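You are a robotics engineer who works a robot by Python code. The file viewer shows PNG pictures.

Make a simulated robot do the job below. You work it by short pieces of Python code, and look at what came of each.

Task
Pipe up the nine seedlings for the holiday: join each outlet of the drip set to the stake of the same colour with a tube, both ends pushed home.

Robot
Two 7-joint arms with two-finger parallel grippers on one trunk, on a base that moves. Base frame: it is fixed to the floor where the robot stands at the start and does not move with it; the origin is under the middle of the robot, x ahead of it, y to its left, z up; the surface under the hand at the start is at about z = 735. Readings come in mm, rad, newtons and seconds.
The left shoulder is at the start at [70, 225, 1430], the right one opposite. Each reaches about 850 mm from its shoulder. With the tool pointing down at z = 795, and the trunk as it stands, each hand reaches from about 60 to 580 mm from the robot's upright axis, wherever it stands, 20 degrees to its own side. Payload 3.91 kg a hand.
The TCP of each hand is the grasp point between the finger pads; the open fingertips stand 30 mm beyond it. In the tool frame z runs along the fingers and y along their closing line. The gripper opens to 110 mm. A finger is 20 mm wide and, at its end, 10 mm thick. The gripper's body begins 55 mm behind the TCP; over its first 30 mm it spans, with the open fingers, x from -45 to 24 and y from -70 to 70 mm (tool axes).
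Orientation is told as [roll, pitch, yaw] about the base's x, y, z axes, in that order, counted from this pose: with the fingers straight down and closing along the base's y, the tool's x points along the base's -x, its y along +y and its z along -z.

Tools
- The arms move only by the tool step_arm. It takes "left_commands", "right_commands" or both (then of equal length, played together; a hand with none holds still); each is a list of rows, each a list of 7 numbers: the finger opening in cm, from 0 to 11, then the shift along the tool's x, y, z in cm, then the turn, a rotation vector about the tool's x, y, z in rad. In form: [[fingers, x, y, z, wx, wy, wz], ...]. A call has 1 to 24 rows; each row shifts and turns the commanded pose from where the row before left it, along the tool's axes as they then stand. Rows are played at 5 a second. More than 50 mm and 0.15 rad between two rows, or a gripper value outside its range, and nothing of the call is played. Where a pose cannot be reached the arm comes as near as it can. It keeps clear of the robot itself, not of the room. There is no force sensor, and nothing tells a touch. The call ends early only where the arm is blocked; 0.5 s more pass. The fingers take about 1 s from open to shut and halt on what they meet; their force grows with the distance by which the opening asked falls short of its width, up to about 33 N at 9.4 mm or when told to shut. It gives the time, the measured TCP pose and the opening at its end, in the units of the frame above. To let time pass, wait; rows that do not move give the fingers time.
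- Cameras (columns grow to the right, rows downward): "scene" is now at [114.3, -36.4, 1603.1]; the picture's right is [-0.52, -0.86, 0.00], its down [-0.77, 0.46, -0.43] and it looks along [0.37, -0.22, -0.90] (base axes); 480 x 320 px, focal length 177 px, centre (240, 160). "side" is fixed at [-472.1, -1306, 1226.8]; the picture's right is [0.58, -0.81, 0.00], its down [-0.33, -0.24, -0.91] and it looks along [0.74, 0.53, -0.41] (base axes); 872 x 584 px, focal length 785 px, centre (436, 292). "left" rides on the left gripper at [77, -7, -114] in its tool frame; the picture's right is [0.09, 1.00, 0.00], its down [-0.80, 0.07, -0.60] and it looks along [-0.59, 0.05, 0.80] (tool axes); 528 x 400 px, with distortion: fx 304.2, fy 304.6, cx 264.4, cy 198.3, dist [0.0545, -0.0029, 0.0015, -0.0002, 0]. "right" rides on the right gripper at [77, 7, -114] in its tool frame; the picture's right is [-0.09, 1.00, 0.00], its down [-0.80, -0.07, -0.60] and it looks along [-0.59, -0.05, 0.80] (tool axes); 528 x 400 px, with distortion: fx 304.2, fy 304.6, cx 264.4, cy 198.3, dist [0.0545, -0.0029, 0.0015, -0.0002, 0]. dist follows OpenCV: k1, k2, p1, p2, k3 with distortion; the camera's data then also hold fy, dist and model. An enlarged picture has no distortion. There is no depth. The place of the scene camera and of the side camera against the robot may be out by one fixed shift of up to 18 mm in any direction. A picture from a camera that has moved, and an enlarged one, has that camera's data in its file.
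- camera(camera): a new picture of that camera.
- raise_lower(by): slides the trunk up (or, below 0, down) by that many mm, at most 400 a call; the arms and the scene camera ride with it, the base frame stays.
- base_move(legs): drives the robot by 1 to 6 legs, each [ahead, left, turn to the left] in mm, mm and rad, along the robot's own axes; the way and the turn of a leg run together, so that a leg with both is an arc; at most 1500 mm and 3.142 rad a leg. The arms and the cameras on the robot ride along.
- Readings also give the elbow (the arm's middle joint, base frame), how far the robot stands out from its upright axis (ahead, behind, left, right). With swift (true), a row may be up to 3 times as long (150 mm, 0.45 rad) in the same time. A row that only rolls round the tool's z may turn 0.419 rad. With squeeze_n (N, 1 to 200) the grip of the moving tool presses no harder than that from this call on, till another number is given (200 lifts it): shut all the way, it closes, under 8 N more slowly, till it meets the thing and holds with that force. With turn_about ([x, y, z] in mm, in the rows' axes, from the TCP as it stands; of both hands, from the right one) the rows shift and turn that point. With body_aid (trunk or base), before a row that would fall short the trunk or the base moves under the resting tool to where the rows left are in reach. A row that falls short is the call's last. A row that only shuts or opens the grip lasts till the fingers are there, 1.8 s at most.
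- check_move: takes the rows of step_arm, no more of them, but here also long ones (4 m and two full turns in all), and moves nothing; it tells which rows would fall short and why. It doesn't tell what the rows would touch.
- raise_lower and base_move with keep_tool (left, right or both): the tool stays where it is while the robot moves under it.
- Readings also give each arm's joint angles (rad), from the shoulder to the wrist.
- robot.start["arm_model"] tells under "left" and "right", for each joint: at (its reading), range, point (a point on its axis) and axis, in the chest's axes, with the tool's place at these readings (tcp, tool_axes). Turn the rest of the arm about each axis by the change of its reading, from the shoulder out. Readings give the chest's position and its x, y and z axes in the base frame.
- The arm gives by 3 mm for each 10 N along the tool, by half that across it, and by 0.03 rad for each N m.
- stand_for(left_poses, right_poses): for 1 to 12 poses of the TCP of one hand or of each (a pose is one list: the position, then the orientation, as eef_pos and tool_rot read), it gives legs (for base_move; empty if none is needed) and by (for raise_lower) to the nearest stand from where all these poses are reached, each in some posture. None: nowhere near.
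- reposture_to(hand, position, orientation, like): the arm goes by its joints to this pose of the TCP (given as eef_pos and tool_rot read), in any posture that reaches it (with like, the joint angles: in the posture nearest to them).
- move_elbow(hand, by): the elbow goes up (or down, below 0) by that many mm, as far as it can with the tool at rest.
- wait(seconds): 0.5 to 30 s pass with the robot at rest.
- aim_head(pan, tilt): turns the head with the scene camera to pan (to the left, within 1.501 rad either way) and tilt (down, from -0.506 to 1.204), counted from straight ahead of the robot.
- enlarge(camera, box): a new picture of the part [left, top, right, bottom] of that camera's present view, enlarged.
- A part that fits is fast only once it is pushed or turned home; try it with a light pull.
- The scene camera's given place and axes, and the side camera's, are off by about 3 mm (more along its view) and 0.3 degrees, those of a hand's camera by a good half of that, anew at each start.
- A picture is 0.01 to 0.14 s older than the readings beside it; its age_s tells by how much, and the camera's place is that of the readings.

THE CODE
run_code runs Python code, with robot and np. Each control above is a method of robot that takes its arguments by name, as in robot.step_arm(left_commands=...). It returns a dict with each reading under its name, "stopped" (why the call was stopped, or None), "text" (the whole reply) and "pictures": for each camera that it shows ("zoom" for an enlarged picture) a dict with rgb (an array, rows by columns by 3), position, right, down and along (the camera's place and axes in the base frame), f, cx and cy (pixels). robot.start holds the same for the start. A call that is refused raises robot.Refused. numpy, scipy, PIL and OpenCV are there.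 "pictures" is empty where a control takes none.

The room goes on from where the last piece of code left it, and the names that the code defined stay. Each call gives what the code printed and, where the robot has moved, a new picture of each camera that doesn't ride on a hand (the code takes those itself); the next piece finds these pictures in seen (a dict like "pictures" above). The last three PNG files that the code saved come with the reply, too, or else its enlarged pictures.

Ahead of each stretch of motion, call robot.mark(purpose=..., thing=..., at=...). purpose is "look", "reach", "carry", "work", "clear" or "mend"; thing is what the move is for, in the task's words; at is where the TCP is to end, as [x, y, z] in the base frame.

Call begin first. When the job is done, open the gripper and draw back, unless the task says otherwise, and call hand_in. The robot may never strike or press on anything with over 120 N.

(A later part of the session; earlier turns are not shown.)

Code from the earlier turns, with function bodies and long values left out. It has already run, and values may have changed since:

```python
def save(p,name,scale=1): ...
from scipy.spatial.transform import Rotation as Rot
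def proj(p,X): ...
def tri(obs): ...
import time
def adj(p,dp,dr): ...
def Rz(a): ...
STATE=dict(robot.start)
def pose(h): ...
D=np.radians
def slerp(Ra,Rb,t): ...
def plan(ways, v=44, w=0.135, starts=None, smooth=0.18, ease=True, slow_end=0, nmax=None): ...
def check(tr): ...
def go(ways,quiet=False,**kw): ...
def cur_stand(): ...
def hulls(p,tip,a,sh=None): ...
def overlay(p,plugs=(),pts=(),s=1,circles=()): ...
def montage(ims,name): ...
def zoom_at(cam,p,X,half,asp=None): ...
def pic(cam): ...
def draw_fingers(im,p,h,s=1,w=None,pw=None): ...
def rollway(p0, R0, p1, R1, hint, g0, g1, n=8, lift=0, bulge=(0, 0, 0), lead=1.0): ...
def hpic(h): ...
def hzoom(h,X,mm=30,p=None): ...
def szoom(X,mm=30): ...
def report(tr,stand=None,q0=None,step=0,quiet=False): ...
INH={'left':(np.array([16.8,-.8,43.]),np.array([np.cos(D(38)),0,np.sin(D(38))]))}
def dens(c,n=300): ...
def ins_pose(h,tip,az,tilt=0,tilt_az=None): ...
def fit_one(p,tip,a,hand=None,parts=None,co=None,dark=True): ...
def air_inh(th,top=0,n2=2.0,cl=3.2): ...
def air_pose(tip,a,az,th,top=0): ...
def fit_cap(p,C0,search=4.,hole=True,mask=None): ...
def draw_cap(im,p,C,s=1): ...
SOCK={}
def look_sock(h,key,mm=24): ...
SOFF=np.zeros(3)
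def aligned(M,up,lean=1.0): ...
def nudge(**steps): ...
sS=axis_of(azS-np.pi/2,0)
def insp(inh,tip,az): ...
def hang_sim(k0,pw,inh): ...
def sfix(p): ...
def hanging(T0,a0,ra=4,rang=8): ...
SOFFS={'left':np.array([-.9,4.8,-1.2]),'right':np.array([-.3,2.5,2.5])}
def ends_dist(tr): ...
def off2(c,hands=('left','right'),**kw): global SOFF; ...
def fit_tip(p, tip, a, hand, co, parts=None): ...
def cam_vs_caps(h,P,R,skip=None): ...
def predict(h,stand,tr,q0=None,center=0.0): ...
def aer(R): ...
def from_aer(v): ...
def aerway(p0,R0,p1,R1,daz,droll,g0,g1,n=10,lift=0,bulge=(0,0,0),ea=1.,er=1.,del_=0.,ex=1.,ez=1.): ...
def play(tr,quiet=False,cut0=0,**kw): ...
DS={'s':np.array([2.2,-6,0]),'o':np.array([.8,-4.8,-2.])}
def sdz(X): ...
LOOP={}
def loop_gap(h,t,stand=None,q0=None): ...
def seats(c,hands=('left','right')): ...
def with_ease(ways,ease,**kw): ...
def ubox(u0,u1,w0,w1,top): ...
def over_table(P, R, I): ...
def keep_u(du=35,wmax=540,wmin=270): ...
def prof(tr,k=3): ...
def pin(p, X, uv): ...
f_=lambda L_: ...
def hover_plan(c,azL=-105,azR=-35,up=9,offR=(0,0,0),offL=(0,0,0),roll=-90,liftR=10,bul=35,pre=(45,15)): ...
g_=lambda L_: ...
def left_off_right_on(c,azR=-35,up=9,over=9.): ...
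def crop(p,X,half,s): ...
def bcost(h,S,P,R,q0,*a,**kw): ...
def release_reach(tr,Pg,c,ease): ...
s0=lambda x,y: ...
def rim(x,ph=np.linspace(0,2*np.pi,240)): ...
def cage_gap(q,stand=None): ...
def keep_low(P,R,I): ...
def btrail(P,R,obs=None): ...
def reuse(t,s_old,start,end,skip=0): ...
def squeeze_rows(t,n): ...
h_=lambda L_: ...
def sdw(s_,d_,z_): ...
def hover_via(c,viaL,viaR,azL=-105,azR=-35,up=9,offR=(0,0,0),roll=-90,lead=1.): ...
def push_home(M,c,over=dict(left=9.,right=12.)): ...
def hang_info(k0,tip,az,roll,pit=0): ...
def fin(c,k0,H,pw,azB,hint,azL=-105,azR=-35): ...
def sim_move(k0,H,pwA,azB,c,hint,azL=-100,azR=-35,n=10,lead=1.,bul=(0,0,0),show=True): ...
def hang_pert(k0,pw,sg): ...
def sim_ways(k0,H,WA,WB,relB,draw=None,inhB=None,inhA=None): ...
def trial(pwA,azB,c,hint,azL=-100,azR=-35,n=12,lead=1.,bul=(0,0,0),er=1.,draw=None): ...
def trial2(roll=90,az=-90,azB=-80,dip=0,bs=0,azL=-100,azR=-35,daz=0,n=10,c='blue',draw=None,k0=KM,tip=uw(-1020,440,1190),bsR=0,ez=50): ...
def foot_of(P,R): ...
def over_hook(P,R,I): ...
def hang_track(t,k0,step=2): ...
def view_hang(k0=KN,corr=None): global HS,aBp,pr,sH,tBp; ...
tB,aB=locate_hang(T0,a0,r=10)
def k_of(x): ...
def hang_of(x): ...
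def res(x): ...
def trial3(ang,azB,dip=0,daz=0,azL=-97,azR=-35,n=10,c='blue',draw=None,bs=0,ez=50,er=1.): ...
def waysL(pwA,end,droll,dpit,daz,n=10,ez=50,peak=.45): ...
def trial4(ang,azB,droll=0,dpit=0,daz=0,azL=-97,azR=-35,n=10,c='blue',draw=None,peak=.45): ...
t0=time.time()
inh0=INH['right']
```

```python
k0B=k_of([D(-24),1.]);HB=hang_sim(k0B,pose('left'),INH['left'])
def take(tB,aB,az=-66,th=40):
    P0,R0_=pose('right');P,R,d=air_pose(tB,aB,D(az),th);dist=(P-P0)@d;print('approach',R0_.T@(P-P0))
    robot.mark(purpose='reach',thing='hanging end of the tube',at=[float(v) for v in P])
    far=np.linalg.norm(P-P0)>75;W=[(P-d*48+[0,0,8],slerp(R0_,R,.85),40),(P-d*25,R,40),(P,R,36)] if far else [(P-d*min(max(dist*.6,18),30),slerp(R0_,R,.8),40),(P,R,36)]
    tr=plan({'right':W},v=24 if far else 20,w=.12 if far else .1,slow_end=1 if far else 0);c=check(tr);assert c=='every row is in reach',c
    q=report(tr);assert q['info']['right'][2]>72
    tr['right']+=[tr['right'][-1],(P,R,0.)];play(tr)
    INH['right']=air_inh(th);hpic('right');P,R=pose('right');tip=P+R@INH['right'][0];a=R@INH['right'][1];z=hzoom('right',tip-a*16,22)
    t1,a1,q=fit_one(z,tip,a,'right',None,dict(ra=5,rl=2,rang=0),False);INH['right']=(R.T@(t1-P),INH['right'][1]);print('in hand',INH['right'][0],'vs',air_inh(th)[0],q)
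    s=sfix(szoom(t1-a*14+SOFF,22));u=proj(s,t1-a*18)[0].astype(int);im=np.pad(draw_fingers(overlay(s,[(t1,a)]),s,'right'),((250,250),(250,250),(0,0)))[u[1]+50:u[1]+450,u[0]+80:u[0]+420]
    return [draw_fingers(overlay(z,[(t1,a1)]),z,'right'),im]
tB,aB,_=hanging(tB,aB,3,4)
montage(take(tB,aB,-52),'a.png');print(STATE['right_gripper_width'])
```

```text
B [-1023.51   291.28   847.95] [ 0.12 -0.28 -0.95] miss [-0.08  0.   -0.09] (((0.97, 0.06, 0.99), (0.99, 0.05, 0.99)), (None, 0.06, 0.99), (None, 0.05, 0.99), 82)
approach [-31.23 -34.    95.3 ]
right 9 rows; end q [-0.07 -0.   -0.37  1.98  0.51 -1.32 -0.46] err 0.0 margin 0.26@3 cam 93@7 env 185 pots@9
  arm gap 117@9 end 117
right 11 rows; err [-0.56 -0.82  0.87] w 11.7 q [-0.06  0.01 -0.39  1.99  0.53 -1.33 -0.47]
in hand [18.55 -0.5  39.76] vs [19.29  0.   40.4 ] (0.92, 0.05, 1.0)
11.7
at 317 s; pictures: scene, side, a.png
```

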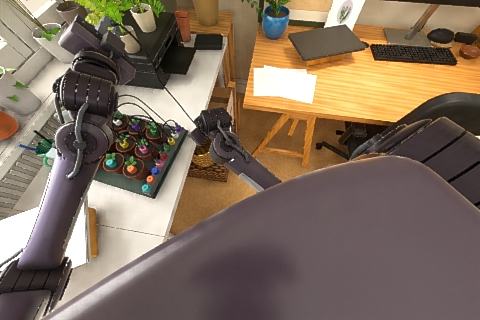

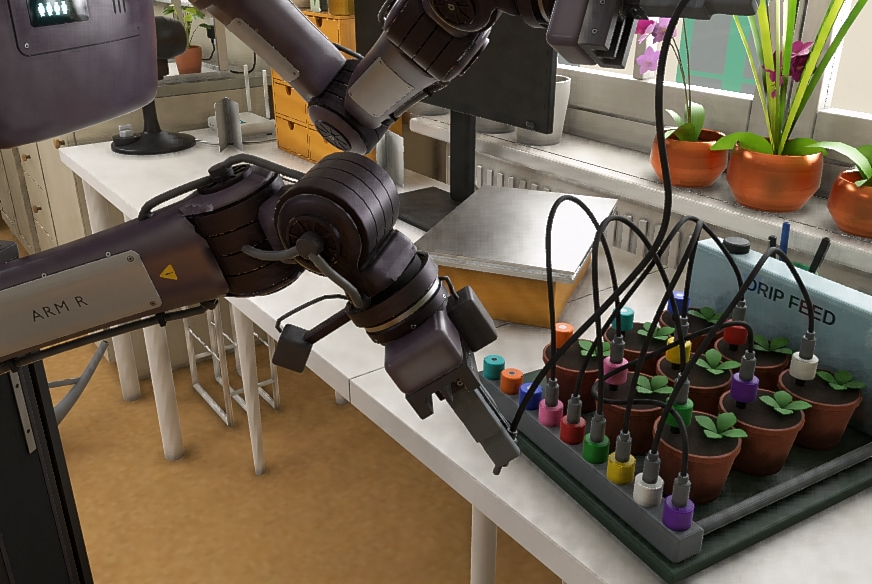

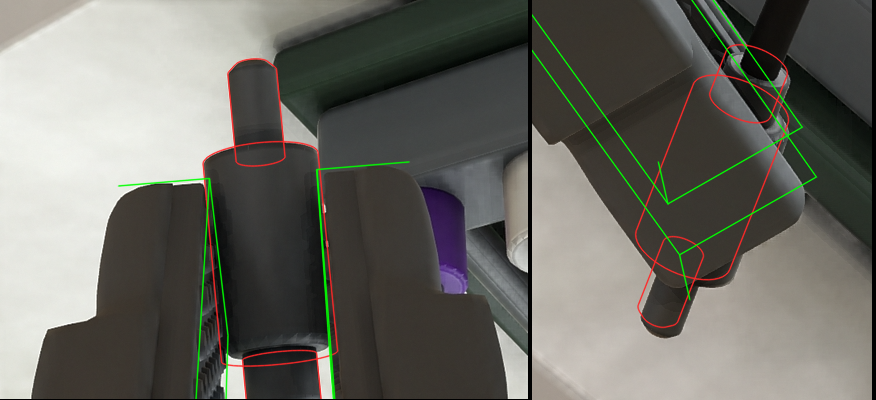

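```python
def hover_via2(c,viaL,viaR,azL,azR,up=9,daz=0,peak=.55,offR=(0,0,0)):
    Pl,Rl=ins_pose('left',SOCK['s',c]+DS['s']+[0,0,up],D(azL));Pr,Rr=ins_pose('right',SOCK['o',c]+DS['o']+[0,0,up]+offR,D(azR));W={}
    Rs=[w[1] for w in waysL(pose('left'),(Pl,Rl),0,0,daz,n=len(viaL),peak=peak)];W['left']=[(sdw(*v)+DS['s']-R@INH['left'][0],R,0) for v,R in zip(viaL,Rs)]+[(Pl,Rl,0)]
    Rs=[w[1] for w in rollway(*pose('right'),Pr,Rr,0,0,0,n=len(viaR),lead=1.5)];W['right']=[(sdw(*v)+DS['o']-R@INH['right'][0],R,0) for v,R in zip(viaR,Rs)]+[(Pr,Rr,0)]
    tr=plan(W,v=40,slow_end=1.5,smooth=.3);q=report(tr);c_=check(tr);print(c_[:300],max(ends_dist(tr)),ends_dist(tr)[0]);print(loop_gap('left',tr['left']),loop_gap('right',tr['right']),cam_vs_caps('left',Pl-[0,0,up+10.6],Rl));return tr,q,c_
print(sdz(pose('left')[0]+pose('left')[1]@INH['left'][0]))
tr,q,c_=hover_via2('blue',[(-30,5,1178),(-110,15,1162),(-165,60,1120),(-182,125,1050),(-180,180,970),(-172,212,897)],[(-40,-148,850),(-105,-135,850),(-145,-108,845),(-156,-78,836),(-154,-50,825),(-148,-25,813)],-62,-50,daz=22)
for ang in(-33,-15,-24):
    k0=k_of([D(ang),1.]);H=hang_sim(k0,pose('left'),INH['left']);aH=H[2][-1,:,0];RB=pose('right')[1];aR=RB@INH['right'][1];Rc=Rot.from_rotvec(np.cross(aH,aR)).as_matrix();relB=RB.T@Rc@H[2][-1]
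    gs,Xs=sim_ways(k0,H,tr['left'],tr['right'],relB,'a.png',inhB=INH['right'],inhA=INH['left'])
    print(ang,[int(((X-(X[0]+X[-1])/2)@sS)[8:17].mean()) for X in Xs],min(g[0] for g in gs),'pink',[int(np.linalg.norm(dens(X,80)[:,None]-LOOP['pink'][None,::2],axis=2).min()) for X in Xs])
```

```text
[  66.   37. 1187.]
left 18 rows; end q [ 0.23 -0.31  0.34  1.6   0.14 -0.85 -0.5 ] err 0.1 margin 0.03@8 cam 115@4 env 53 tank@18
right 18 rows; end q [ 0.06 -0.09 -0.88  1.54  0.62 -0.75 -0.07] err 0.1 margin 0.31@18 cam 96@1 env 58 pots@18
  arm gap 30@10 end 31
every row is in reach 346 346
{'green': (119, 0, 146), 'purple': (126, 18, 126), 'pink': (79, 12, 100), 'yellow': (68, 18, 68)} {'green': (69, 18, 69), 'purple': (45, 18, 45), 'pink': (4, 18, 4), 'yellow': (108, 18, 108)} (74.8, ('s', 'orange'))
-33 [-8, -8, -9, -9, -8, -6, -4, -2, 1, 7, 14, 20, 25, 29, 37, 46, 55, 62, 65] 17 pink [133, 121, 100, 83, 70, 59, 47, 36, 29, 29, 31, 35, 38, 40, 41, 42, 37, 33, 32]
-15 [2, 3, 4, 6, 9, 12, 16, 23, 31, 40, 48, 53, 58, 61, 65, 69, 74, 78, 80] 18 pink [145, 134, 113, 95, 79, 65, 50, 32, 11, 7, 2, 6, 13, 20, 17, 16, 16, 16, 17]
-24 [-2, -2, -2, -1, 0, 3, 6, 11, 18, 28, 36, 43, 48, 52, 56, 62, 68, 73, 75] 18 pink [139, 127, 106, 87, 73, 60, 46, 29, 13, 7, 11, 17, 23, 28, 27, 25, 23, 23, 23]
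at 317 s; pictures: scene, side, a.png
```

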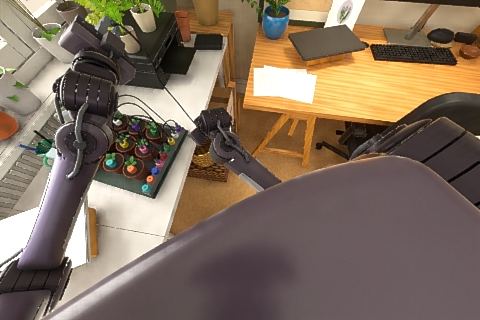

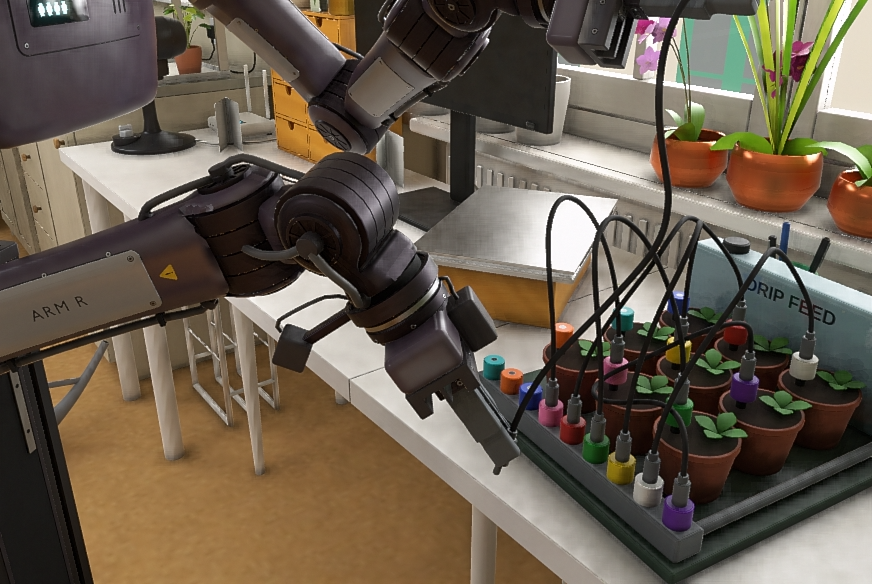

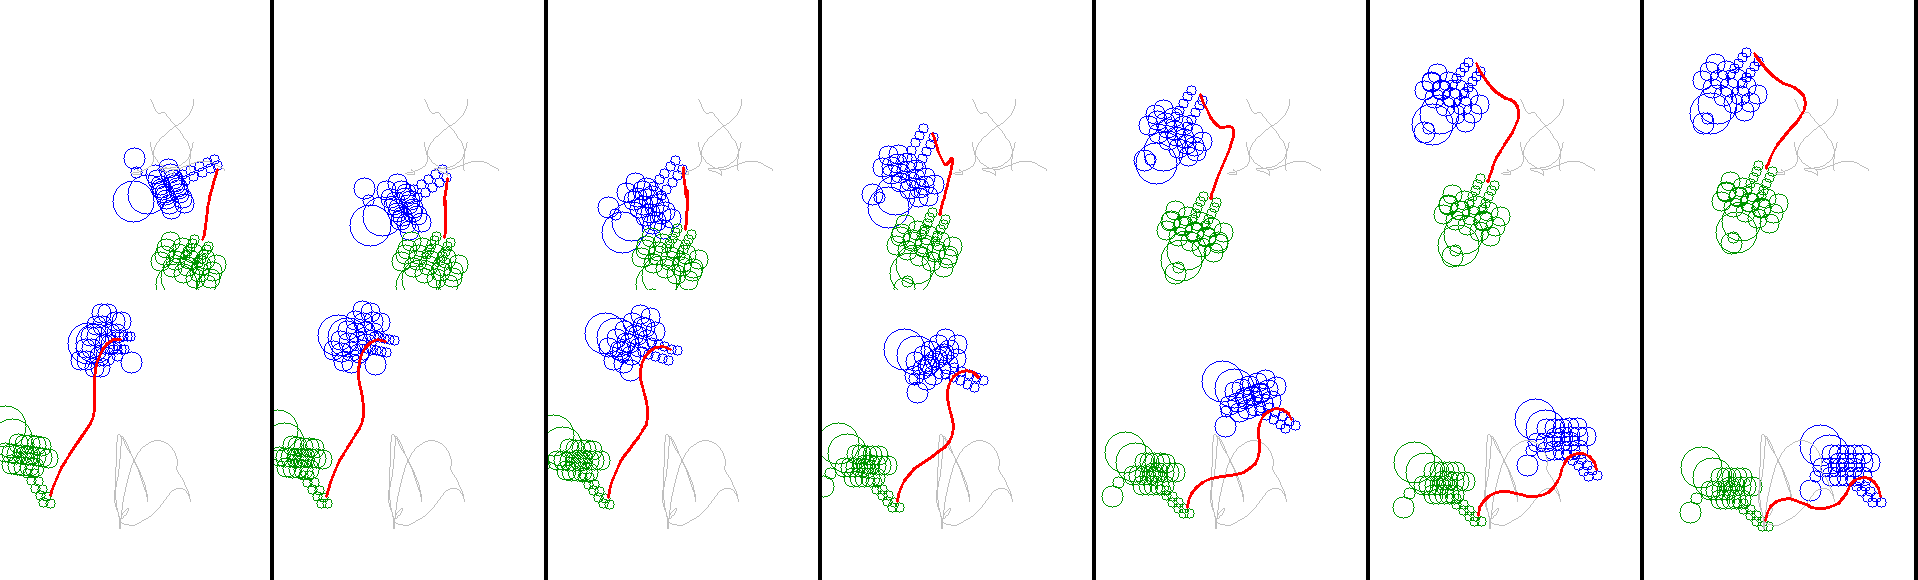

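```python
def simcheck(tr,angs=(-33,-24)):
    for ang in angs:
        k0=k_of([D(ang),1.]);H=hang_sim(k0,pose('left'),INH['left']);aH=H[2][-1,:,0];RB=pose('right')[1];aR=RB@INH['right'][1];Rc=Rot.from_rotvec(np.cross(aH,aR)).as_matrix();relB=RB.T@Rc@H[2][-1]
        gs,Xs=sim_ways(k0,H,tr['left'][::2]+tr['left'][-1:],tr['right'][::2]+tr['right'][-1:],relB,None,inhB=INH['right'],inhA=INH['left'])
        print('  ',ang,[int(((X-(X[0]+X[-1])/2)@sS)[8:17].mean()) for X in Xs],min(g[0] for g in gs))
vR=[(-40,-148,850),(-105,-135,850),(-145,-108,845),(-156,-78,836),(-154,-50,825),(-148,-25,813)];cands={}
for nm,vL,azL,azR,daz,pk in[('a',[(-25,25,1172),(-100,45,1150),(-155,85,1105),(-178,135,1040),(-180,182,965),(-172,212,897)],-64,-44,8,.65),('b',[(-25,25,1172),(-100,45,1150),(-155,85,1105),(-178,135,1040),(-180,182,965),(-172,212,897)],-64,-48,14,.7),('c',[(-25,25,1172),(-100,45,1150),(-155,85,1105),(-178,135,1040),(-180,182,965),(-172,212,897)],-60,-44,4,.6)]:
    cands[nm]=hover_via2('blue',vL,vR,azL,azR,daz=daz,peak=pk);simcheck(cands[nm][0])
```

```text
left 16 rows; end q [ 0.15  0.05  0.08  1.6  -0.06 -0.87  0.06] err 0.1 margin 0.14@6 cam 101@7 env 52 tank@16
right 16 rows; end q [-0.01 -0.11 -0.76  1.58  0.44 -0.74 -0.15] err 0.1 margin 0.29@16 cam 96@1 env 65 pots@16
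  arm gap 84@16 end 84
every row is in reach 346 346
{'green': (119, 0, 150), 'purple': (129, 16, 129), 'pink': (90, 10, 102), 'yellow': (70, 16, 70)} {'green': (62, 16, 62), 'purple': (44, 16, 44), 'pink': (3, 16, 3), 'yellow': (103, 16, 103)} (80.2, ('s', 'orange'))
   -33 [-8, -10, -11, -14, -18, -24, -31, -48, -61, -61] 0
   -24 [-2, -3, -2, 0, 14, 36, 51, 65, 73, 73] 19
left 16 rows; end q [ 0.15  0.06  0.08  1.6  -0.07 -0.87  0.07] err 0.1 margin 0.14@6 cam 98@9 env 52 tank@16
right 16 rows; end q [ 0.04 -0.09 -0.85  1.55  0.56 -0.75 -0.09] err 0.1 margin 0.31@16 cam 96@1 env 61 pots@16
  arm gap 79@16 end 79
every row is in reach 346 346
{'green': (119, 0, 150), 'purple': (129, 16, 129), 'pink': (82, 10, 102), 'yellow': (70, 16, 70)} {'green': (67, 16, 67), 'purple': (45, 16, 45), 'pink': (4, 16, 4), 'yellow': (108, 16, 108)} (80.2, ('s', 'orange'))
   -33 [-8, -10, -11, -12, -9, 10, 31, 51, 63, 63] 17
   -24 [-2, -3, -2, 2, 20, 43, 55, 66, 74, 74] 19
left 16 rows; end q [ 0.15  0.05  0.02  1.6   0.08 -0.87  0.04] err 0.1 margin 0.14@6 cam 102@7 env 50 pots@16
right 16 rows; end q [-0.01 -0.11 -0.76  1.58  0.44 -0.74 -0.15] err 0.1 margin 0.29@16 cam 96@1 env 65 pots@16
  arm gap 67@16 end 67
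every row is in reach 346 346
{'green': (119, 0, 143), 'purple': (123, 16, 123), 'pink': (91, 10, 97), 'yellow': (66, 16, 66)} {'green': (62, 16, 62), 'purple': (44, 16, 44), 'pink': (3, 16, 3), 'yellow': (103, 16, 103)} (69.4, ('s', 'orange'))
   -33 [-8, -10, -11, -14, -20, -25, -18, 50, 61, 61] 12
   -24 [-2, -3, -2, 0, 13, 36, 53, 66, 73, 73] 19
at 317 s; pictures: scene, side
```

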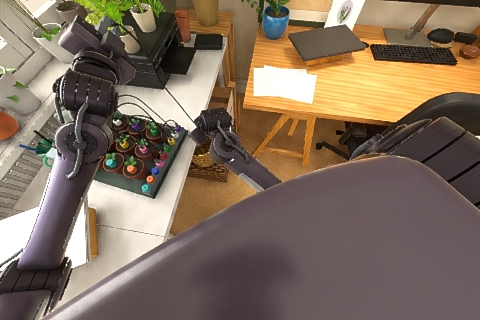

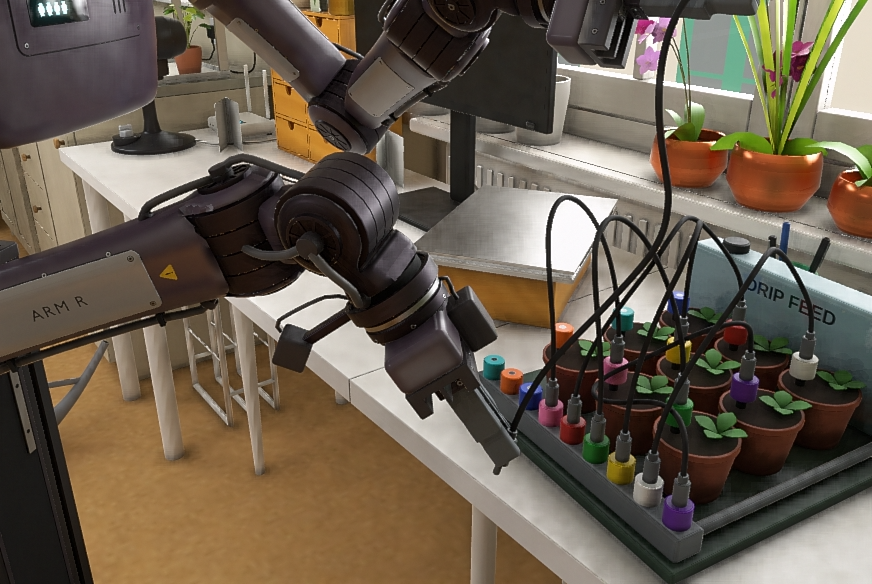

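```python
tr=cands['b'][0];robot.mark(purpose='carry',thing='tube to the blue stake and outlet',at=[float(v) for v in tr['left'][-1][0]]);play(tr);time.sleep(.6)
save(szoom(SOCK['s','pink']+[0,0,60]-sS*30,150),'b.png');M=off2('blue')
```

```text
left 16 rows; err [1.92 0.55 0.54] w 11.5 q [ 0.15  0.08  0.08  1.61 -0.09 -0.87  0.11]
right 16 rows; err [ 0.12 -1.77  2.34] w 11.7 q [ 0.03 -0.12 -0.84  1.55  0.57 -0.74 -0.12]
left ('s', 'blue') to mouth [ 2.47  2.54 -8.2 ] miss 1.83 lean [-3.82  7.13] inh [15.33  0.19 44.34] th 30.9 
   mouth-SOCK [ 6.25 -6.41  1.13] side moved [ 0.04 -0.03  0.07] soff [ 0.26  8.78 -5.92] (None, 0.11, 0.95) (0.75, 0.11, 0.71) (0.97, 0.06, -0.09) (None, 0.08, -0.16)
right ('o', 'blue') to mouth [-4.35  5.89 -6.81] miss 0.13 lean [ 2.81 -3.2 ] inh [18.49 -0.17 39.79] th 44.2 
   mouth-SOCK [-2.05  0.23 -0.63] side moved [ 0.03 -0.08 -0.01] soff [ 1.01 -0.91  1.5 ] (None, 0.07, 1.0) (1.0, 0.04, 1.0) (0.82, 0.06, -0.28) (None, 0.07, -0.07)
at 324 s; pictures: scene, side, b.png, a.png
```

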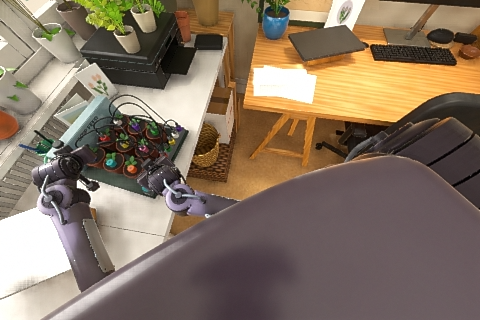

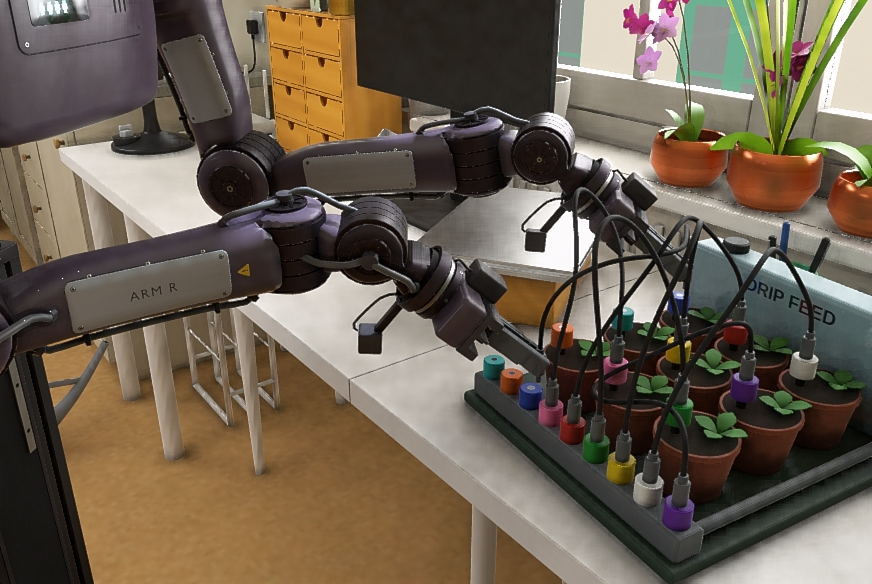

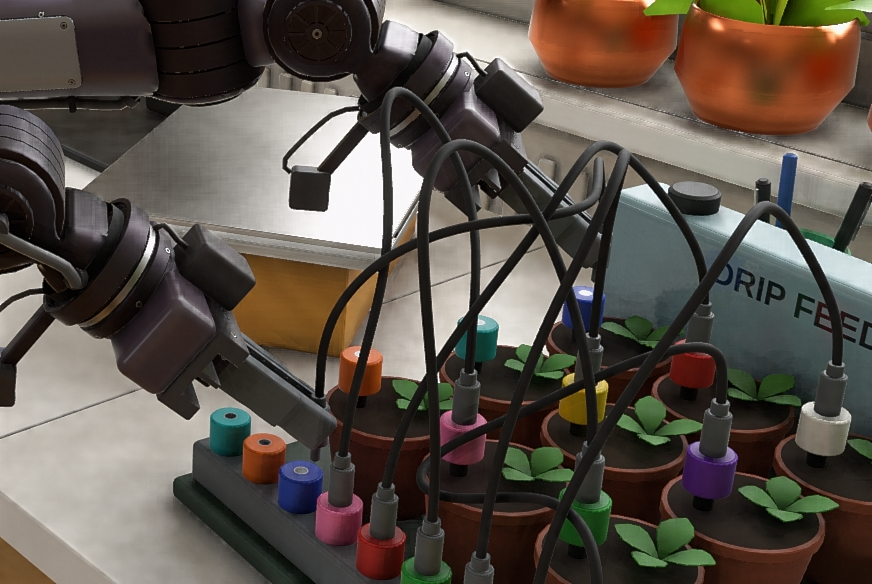

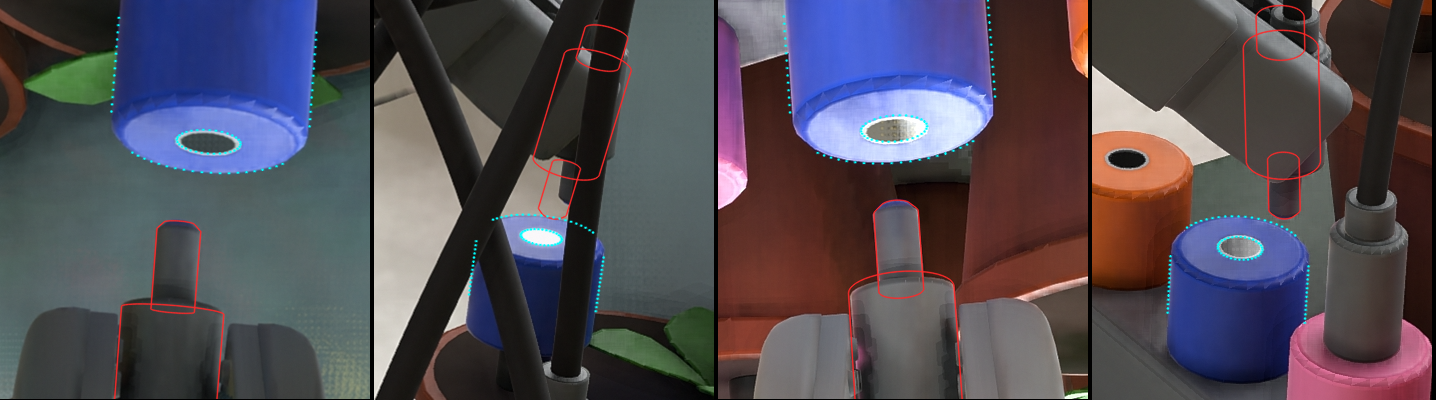

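```python
sc_=pic('scene');vc=zoom_at('scene',sc_,SOCK['s','pink']+[0,0,60]-sS*30,30);montage([overlay(vc,s=2.2)],'b.png')
sL=szoom(SOCK['s','blue']+[0,0,14],14);sR=szoom(SOCK['o','blue']+[0,0,14],14);montage([overlay(sL),overlay(sR)],'a.png')
```

```text
at 326 s; pictures: b.png, a.png
```

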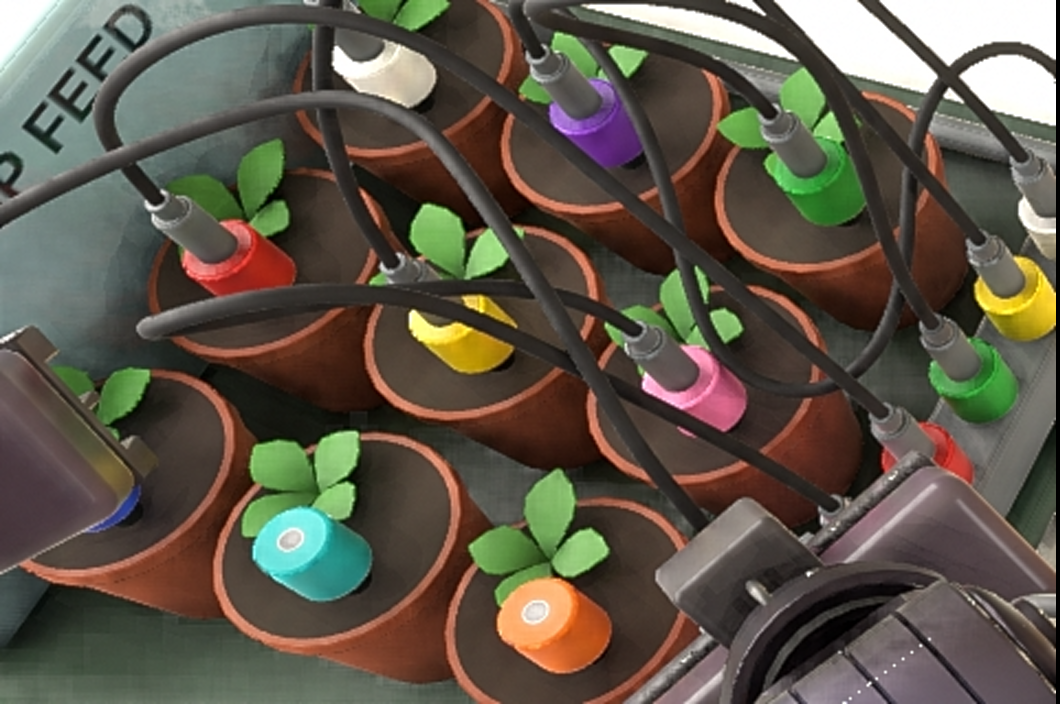

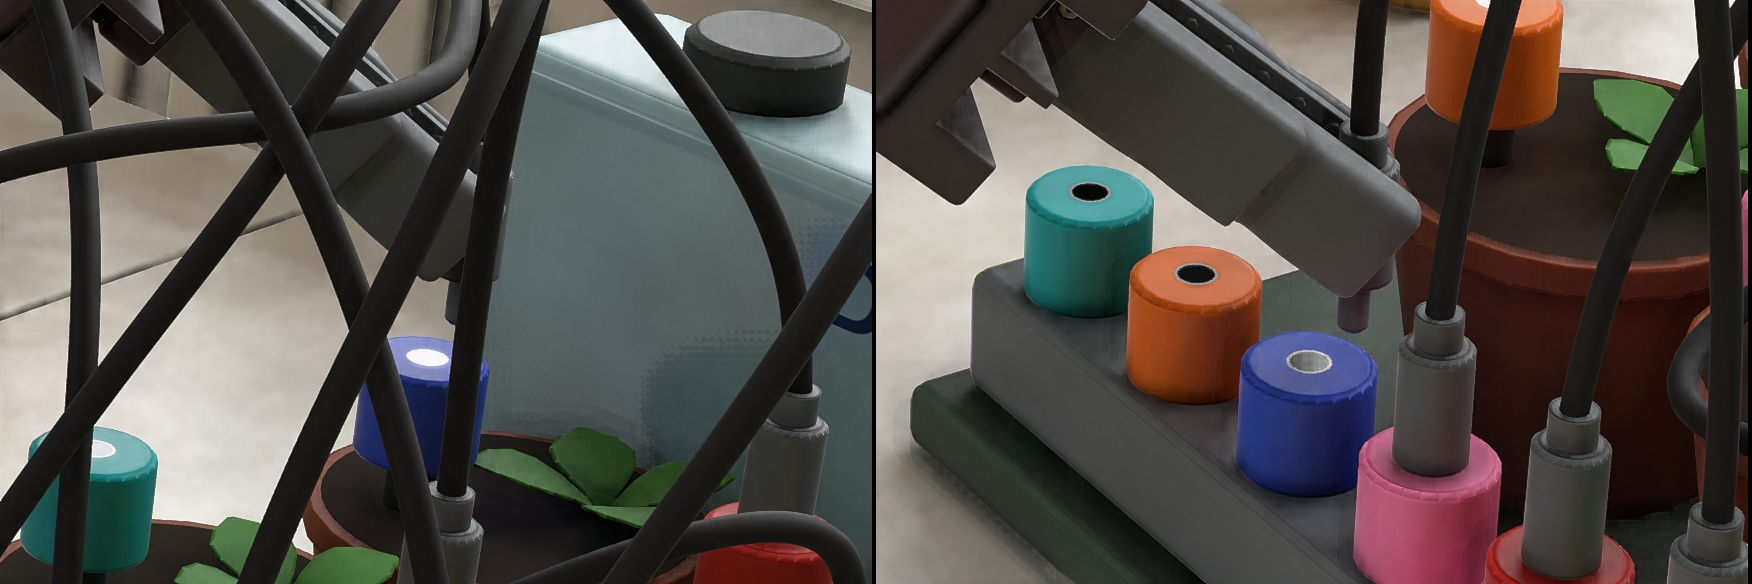

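```python
def offset2(h,key,uv=None,s=None,refine=True):
    z,s_,tip,a,C=look_sock(h,key);s=s or s_;P,R=pose(h);t1,q1=fit_tip(z,tip,a,h,dict(ra=3,rl=1.5))
    s3=adj(s,-SOFFS[h],np.zeros(3))
    if uv is not None: s3=pin(s3,t1,uv)
    q2=None
    if refine: t2,q2=fit_tip(s3,t1,a,h,None if uv is not None else dict(ra=5,rl=5));s3=adj(s3,t1-t2,np.zeros(3))
    so=s['position']-s3['position'];Cs=C-so;C1,qc=fit_cap(z,Cs,7.,mask=hulls(z,t1,a));C2,qs=fit_cap(s3,Cs,0,mask=hulls(s3,t1,a))
    X,e=tri([(z,proj(z,C1)[0]),(s3,proj(s3,C2)[0])]);C3,qc=fit_cap(z,X,0,mask=hulls(z,t1,a));d=X-t1
    print(h,key,'to mouth',d,'miss %.2f'%e[0],'lean',np.degrees(a[:2]),'inh',R.T@(t1-P),'soff',so,q1,q2,qc,qs)
    if e[0]<.4: SOFFS[h]=so;INH[h]=(R.T@(t1-P),INH[h][1])
    u=(proj(s3,(t1+X)/2)[0]*2).astype(int);im=np.pad(draw_cap(overlay(s3,[(t1,a)],s=2),s3,C2,s=2),((500,500),(500,500),(0,0)))[u[1]+40:u[1]+680,u[0]+290:u[0]+710]
    return dict(d=d,tip=t1,a=a,X=X,ims=[draw_cap(overlay(z,[(t1,a)],s=1.6),z,C3,s=1.6)[:,200:660],im],P=P,R=R,miss=e[0])
INH['left']=(INH['left'][0],np.array([np.cos(D(38.5)),0,np.sin(D(38.5))]));INH['right']=(INH['right'][0],np.array([np.cos(D(40)),0,np.sin(D(40))]))
M={'left':offset2('left',('s','blue'),(460,320),sL),'right':offset2('right',('o','blue'),(1353-876,326),sR)};montage(sum([m['ims'] for m in M.values()],[]),'a.png')
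```

```text
left ('s', 'blue') to mouth [ 0.41  5.   -9.13] miss 0.05 lean [-0.48  0.34] inh [15.16  0.18 44.24] soff [ 1.59  5.62 -2.85] (0.94, 0.1, 0.99) (None, 0.07, 0.61) (None, 0.05, -0.11) (None, 0.07, -0.18)
right ('o', 'blue') to mouth [-4.32  5.76 -6.73] miss 0.19 lean [ 0.01 -0.03] inh [18.63 -0.16 39.91] soff [ 0.98 -0.78  1.66] (1.0, 0.05, 1.0) (None, 0.05, 0.98) (None, 0.06, -0.3) (None, 0.06, -0.07)
at 326 s; pictures: a.png
```

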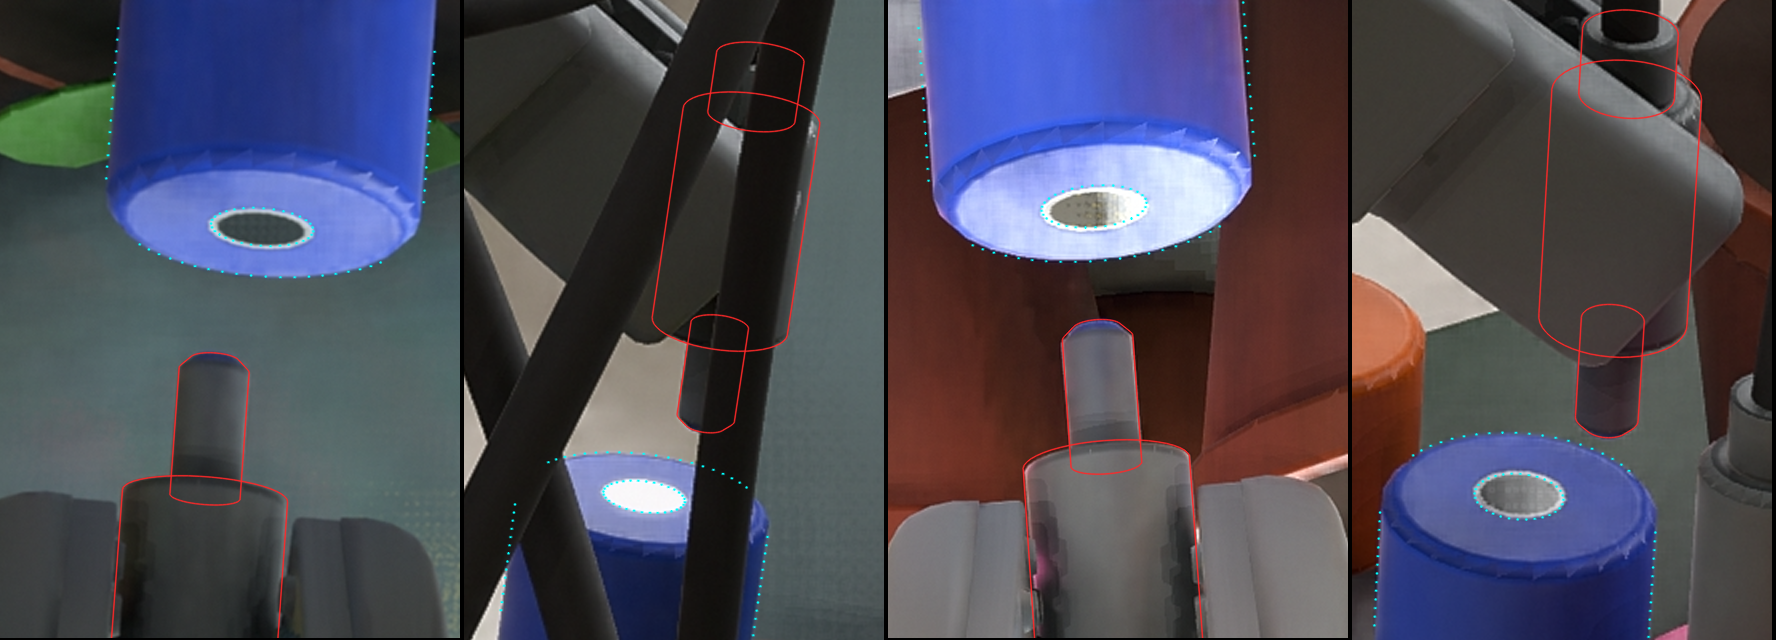

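```python
def align2(M,c,up=3):
    robot.mark(purpose='carry',thing='tube to the %s stake and outlet'%c,at=[float(v) for v in aligned(next(iter(M.values())),up)[0]])
    go({h:[aligned(m,up)+(0,)] for h,m in M.items()},v=8,w=.06,quiet=True);time.sleep(.3);out={}
    for h in M:
        key=('s' if h=='left' else 'o',c);s=szoom(SOCK[key]+[0,0,10],14);out[h]=offset2(h,key,proj(s,SOCK[key]+[0,0,up])[0],s)
    montage(sum([m['ims'] for m in out.values()],[]),'a.png');return out
M=align2(M,'blue')
```

```text
left ('s', 'blue') to mouth [ 0.41  0.59 -2.92] miss 0.03 lean [-0.01  0.22] inh [15.16  0.2  44.29] soff [ 1.37  5.63 -2.9 ] (0.97, 0.09, 1.0) (None, 0.03, 0.69) (None, 0.05, -0.11) (None, 0.05, -0.17)
right ('o', 'blue') to mouth [ 0.03  0.54 -3.01] miss 0.05 lean [0.08 0.05] inh [18.54 -0.14 39.82] soff [ 0.28 -0.15  1.38] (1.0, 0.08, 1.0) (None, 0.02, 1.0) (None, 0.05, -0.28) (None, 0.06, -0.05)
at 330 s; pictures: scene, side, a.png
```

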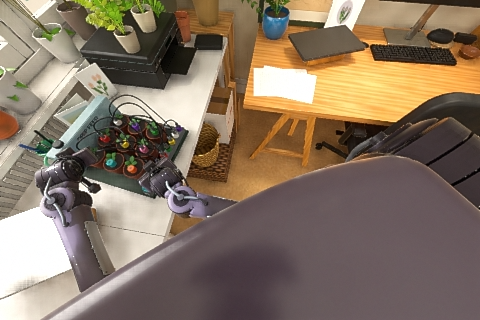

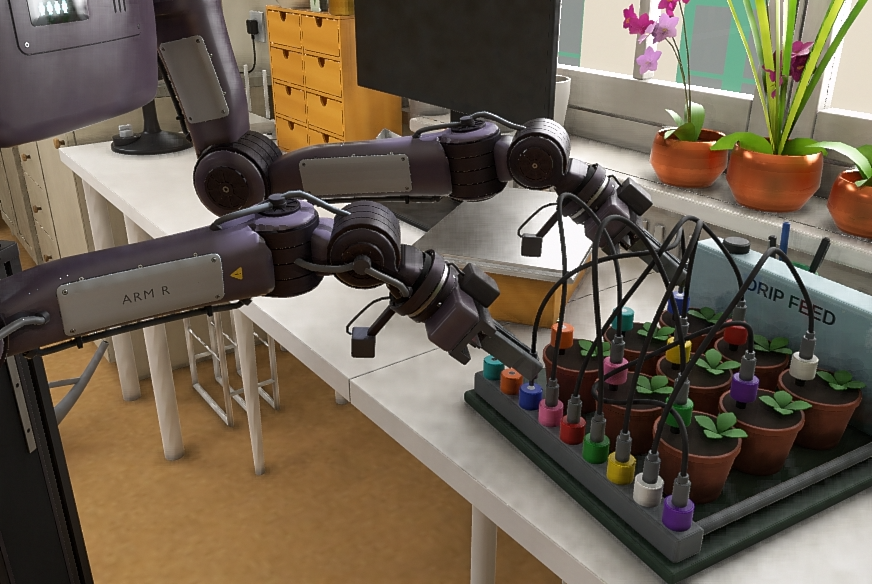

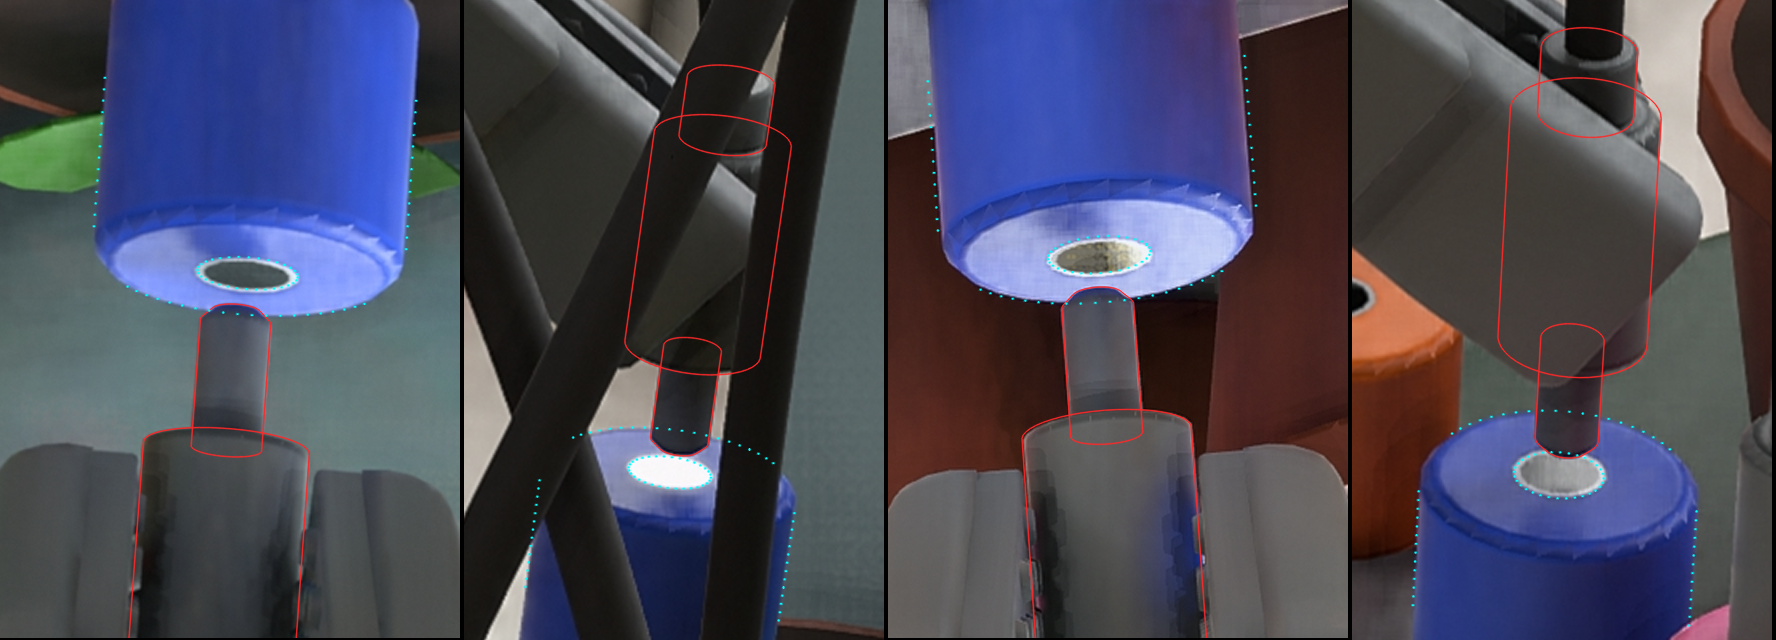

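```python
push_home(M,'blue',dict(left=10.,right=12.))
```

```text
left gauge -0.05 33 11.5
right gauge -0.60 16 11.7
{'left': array([ -2.21,  -0.29, -11.66]), 'right': array([ -1.03,  -0.14, -10.64])}
at 331 s; pictures: scene, side, a.png
```

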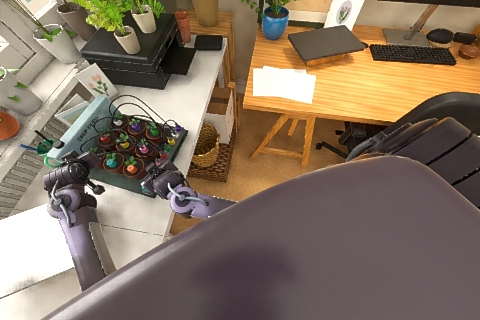

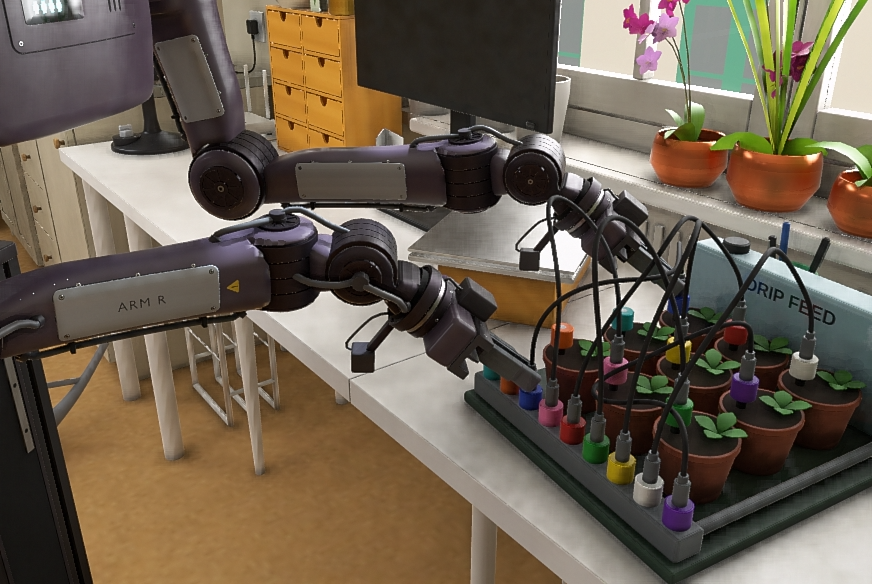

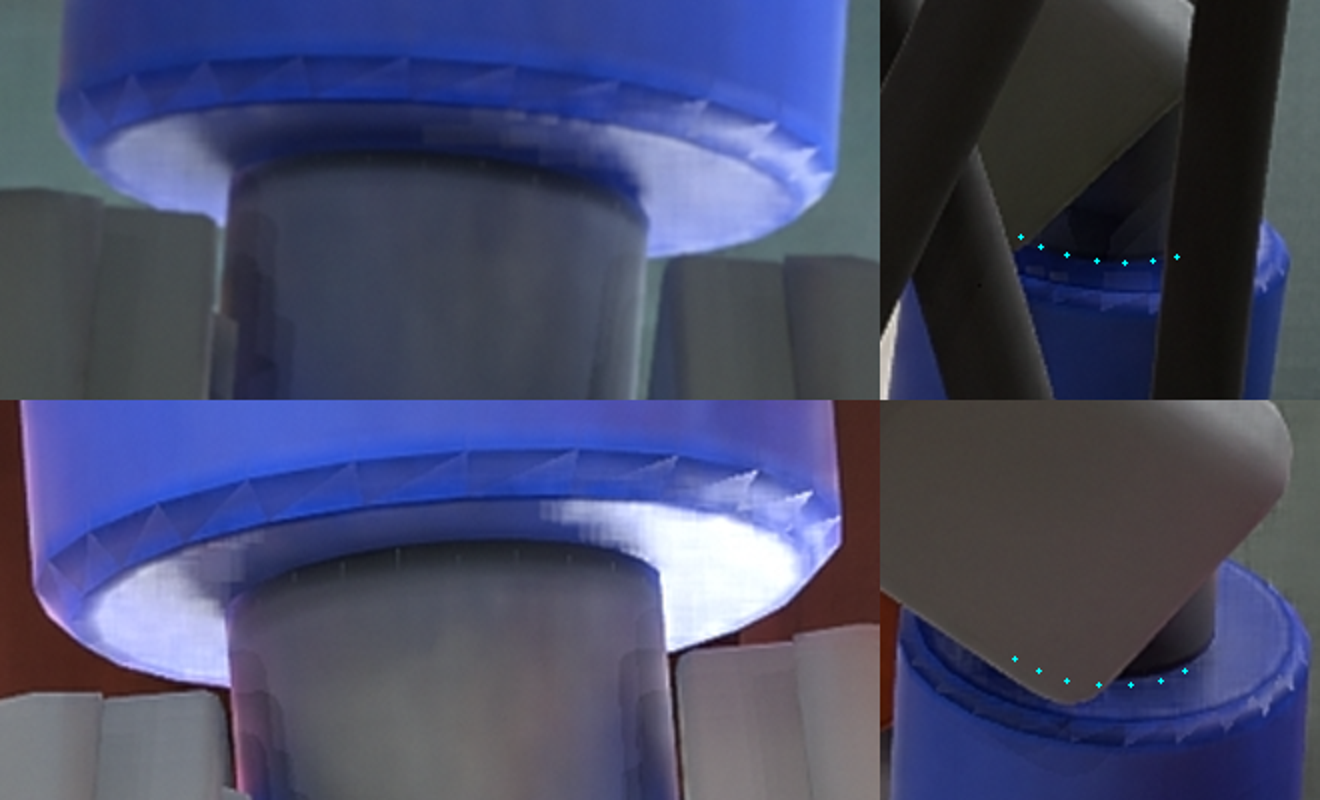

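```python
nudge(left=[([0,0,-2.5],0)]);time.sleep(.4);seats('blue',('left',))
sd_=pic('side');print(STATE['left_joint angles'])
```

```text
left gauge -0.10 38 11.5
[0.119, 0.084, 0.072, 1.562, -0.063, -0.764, 0.096]
at 332 s; pictures: scene, side, a.png
```

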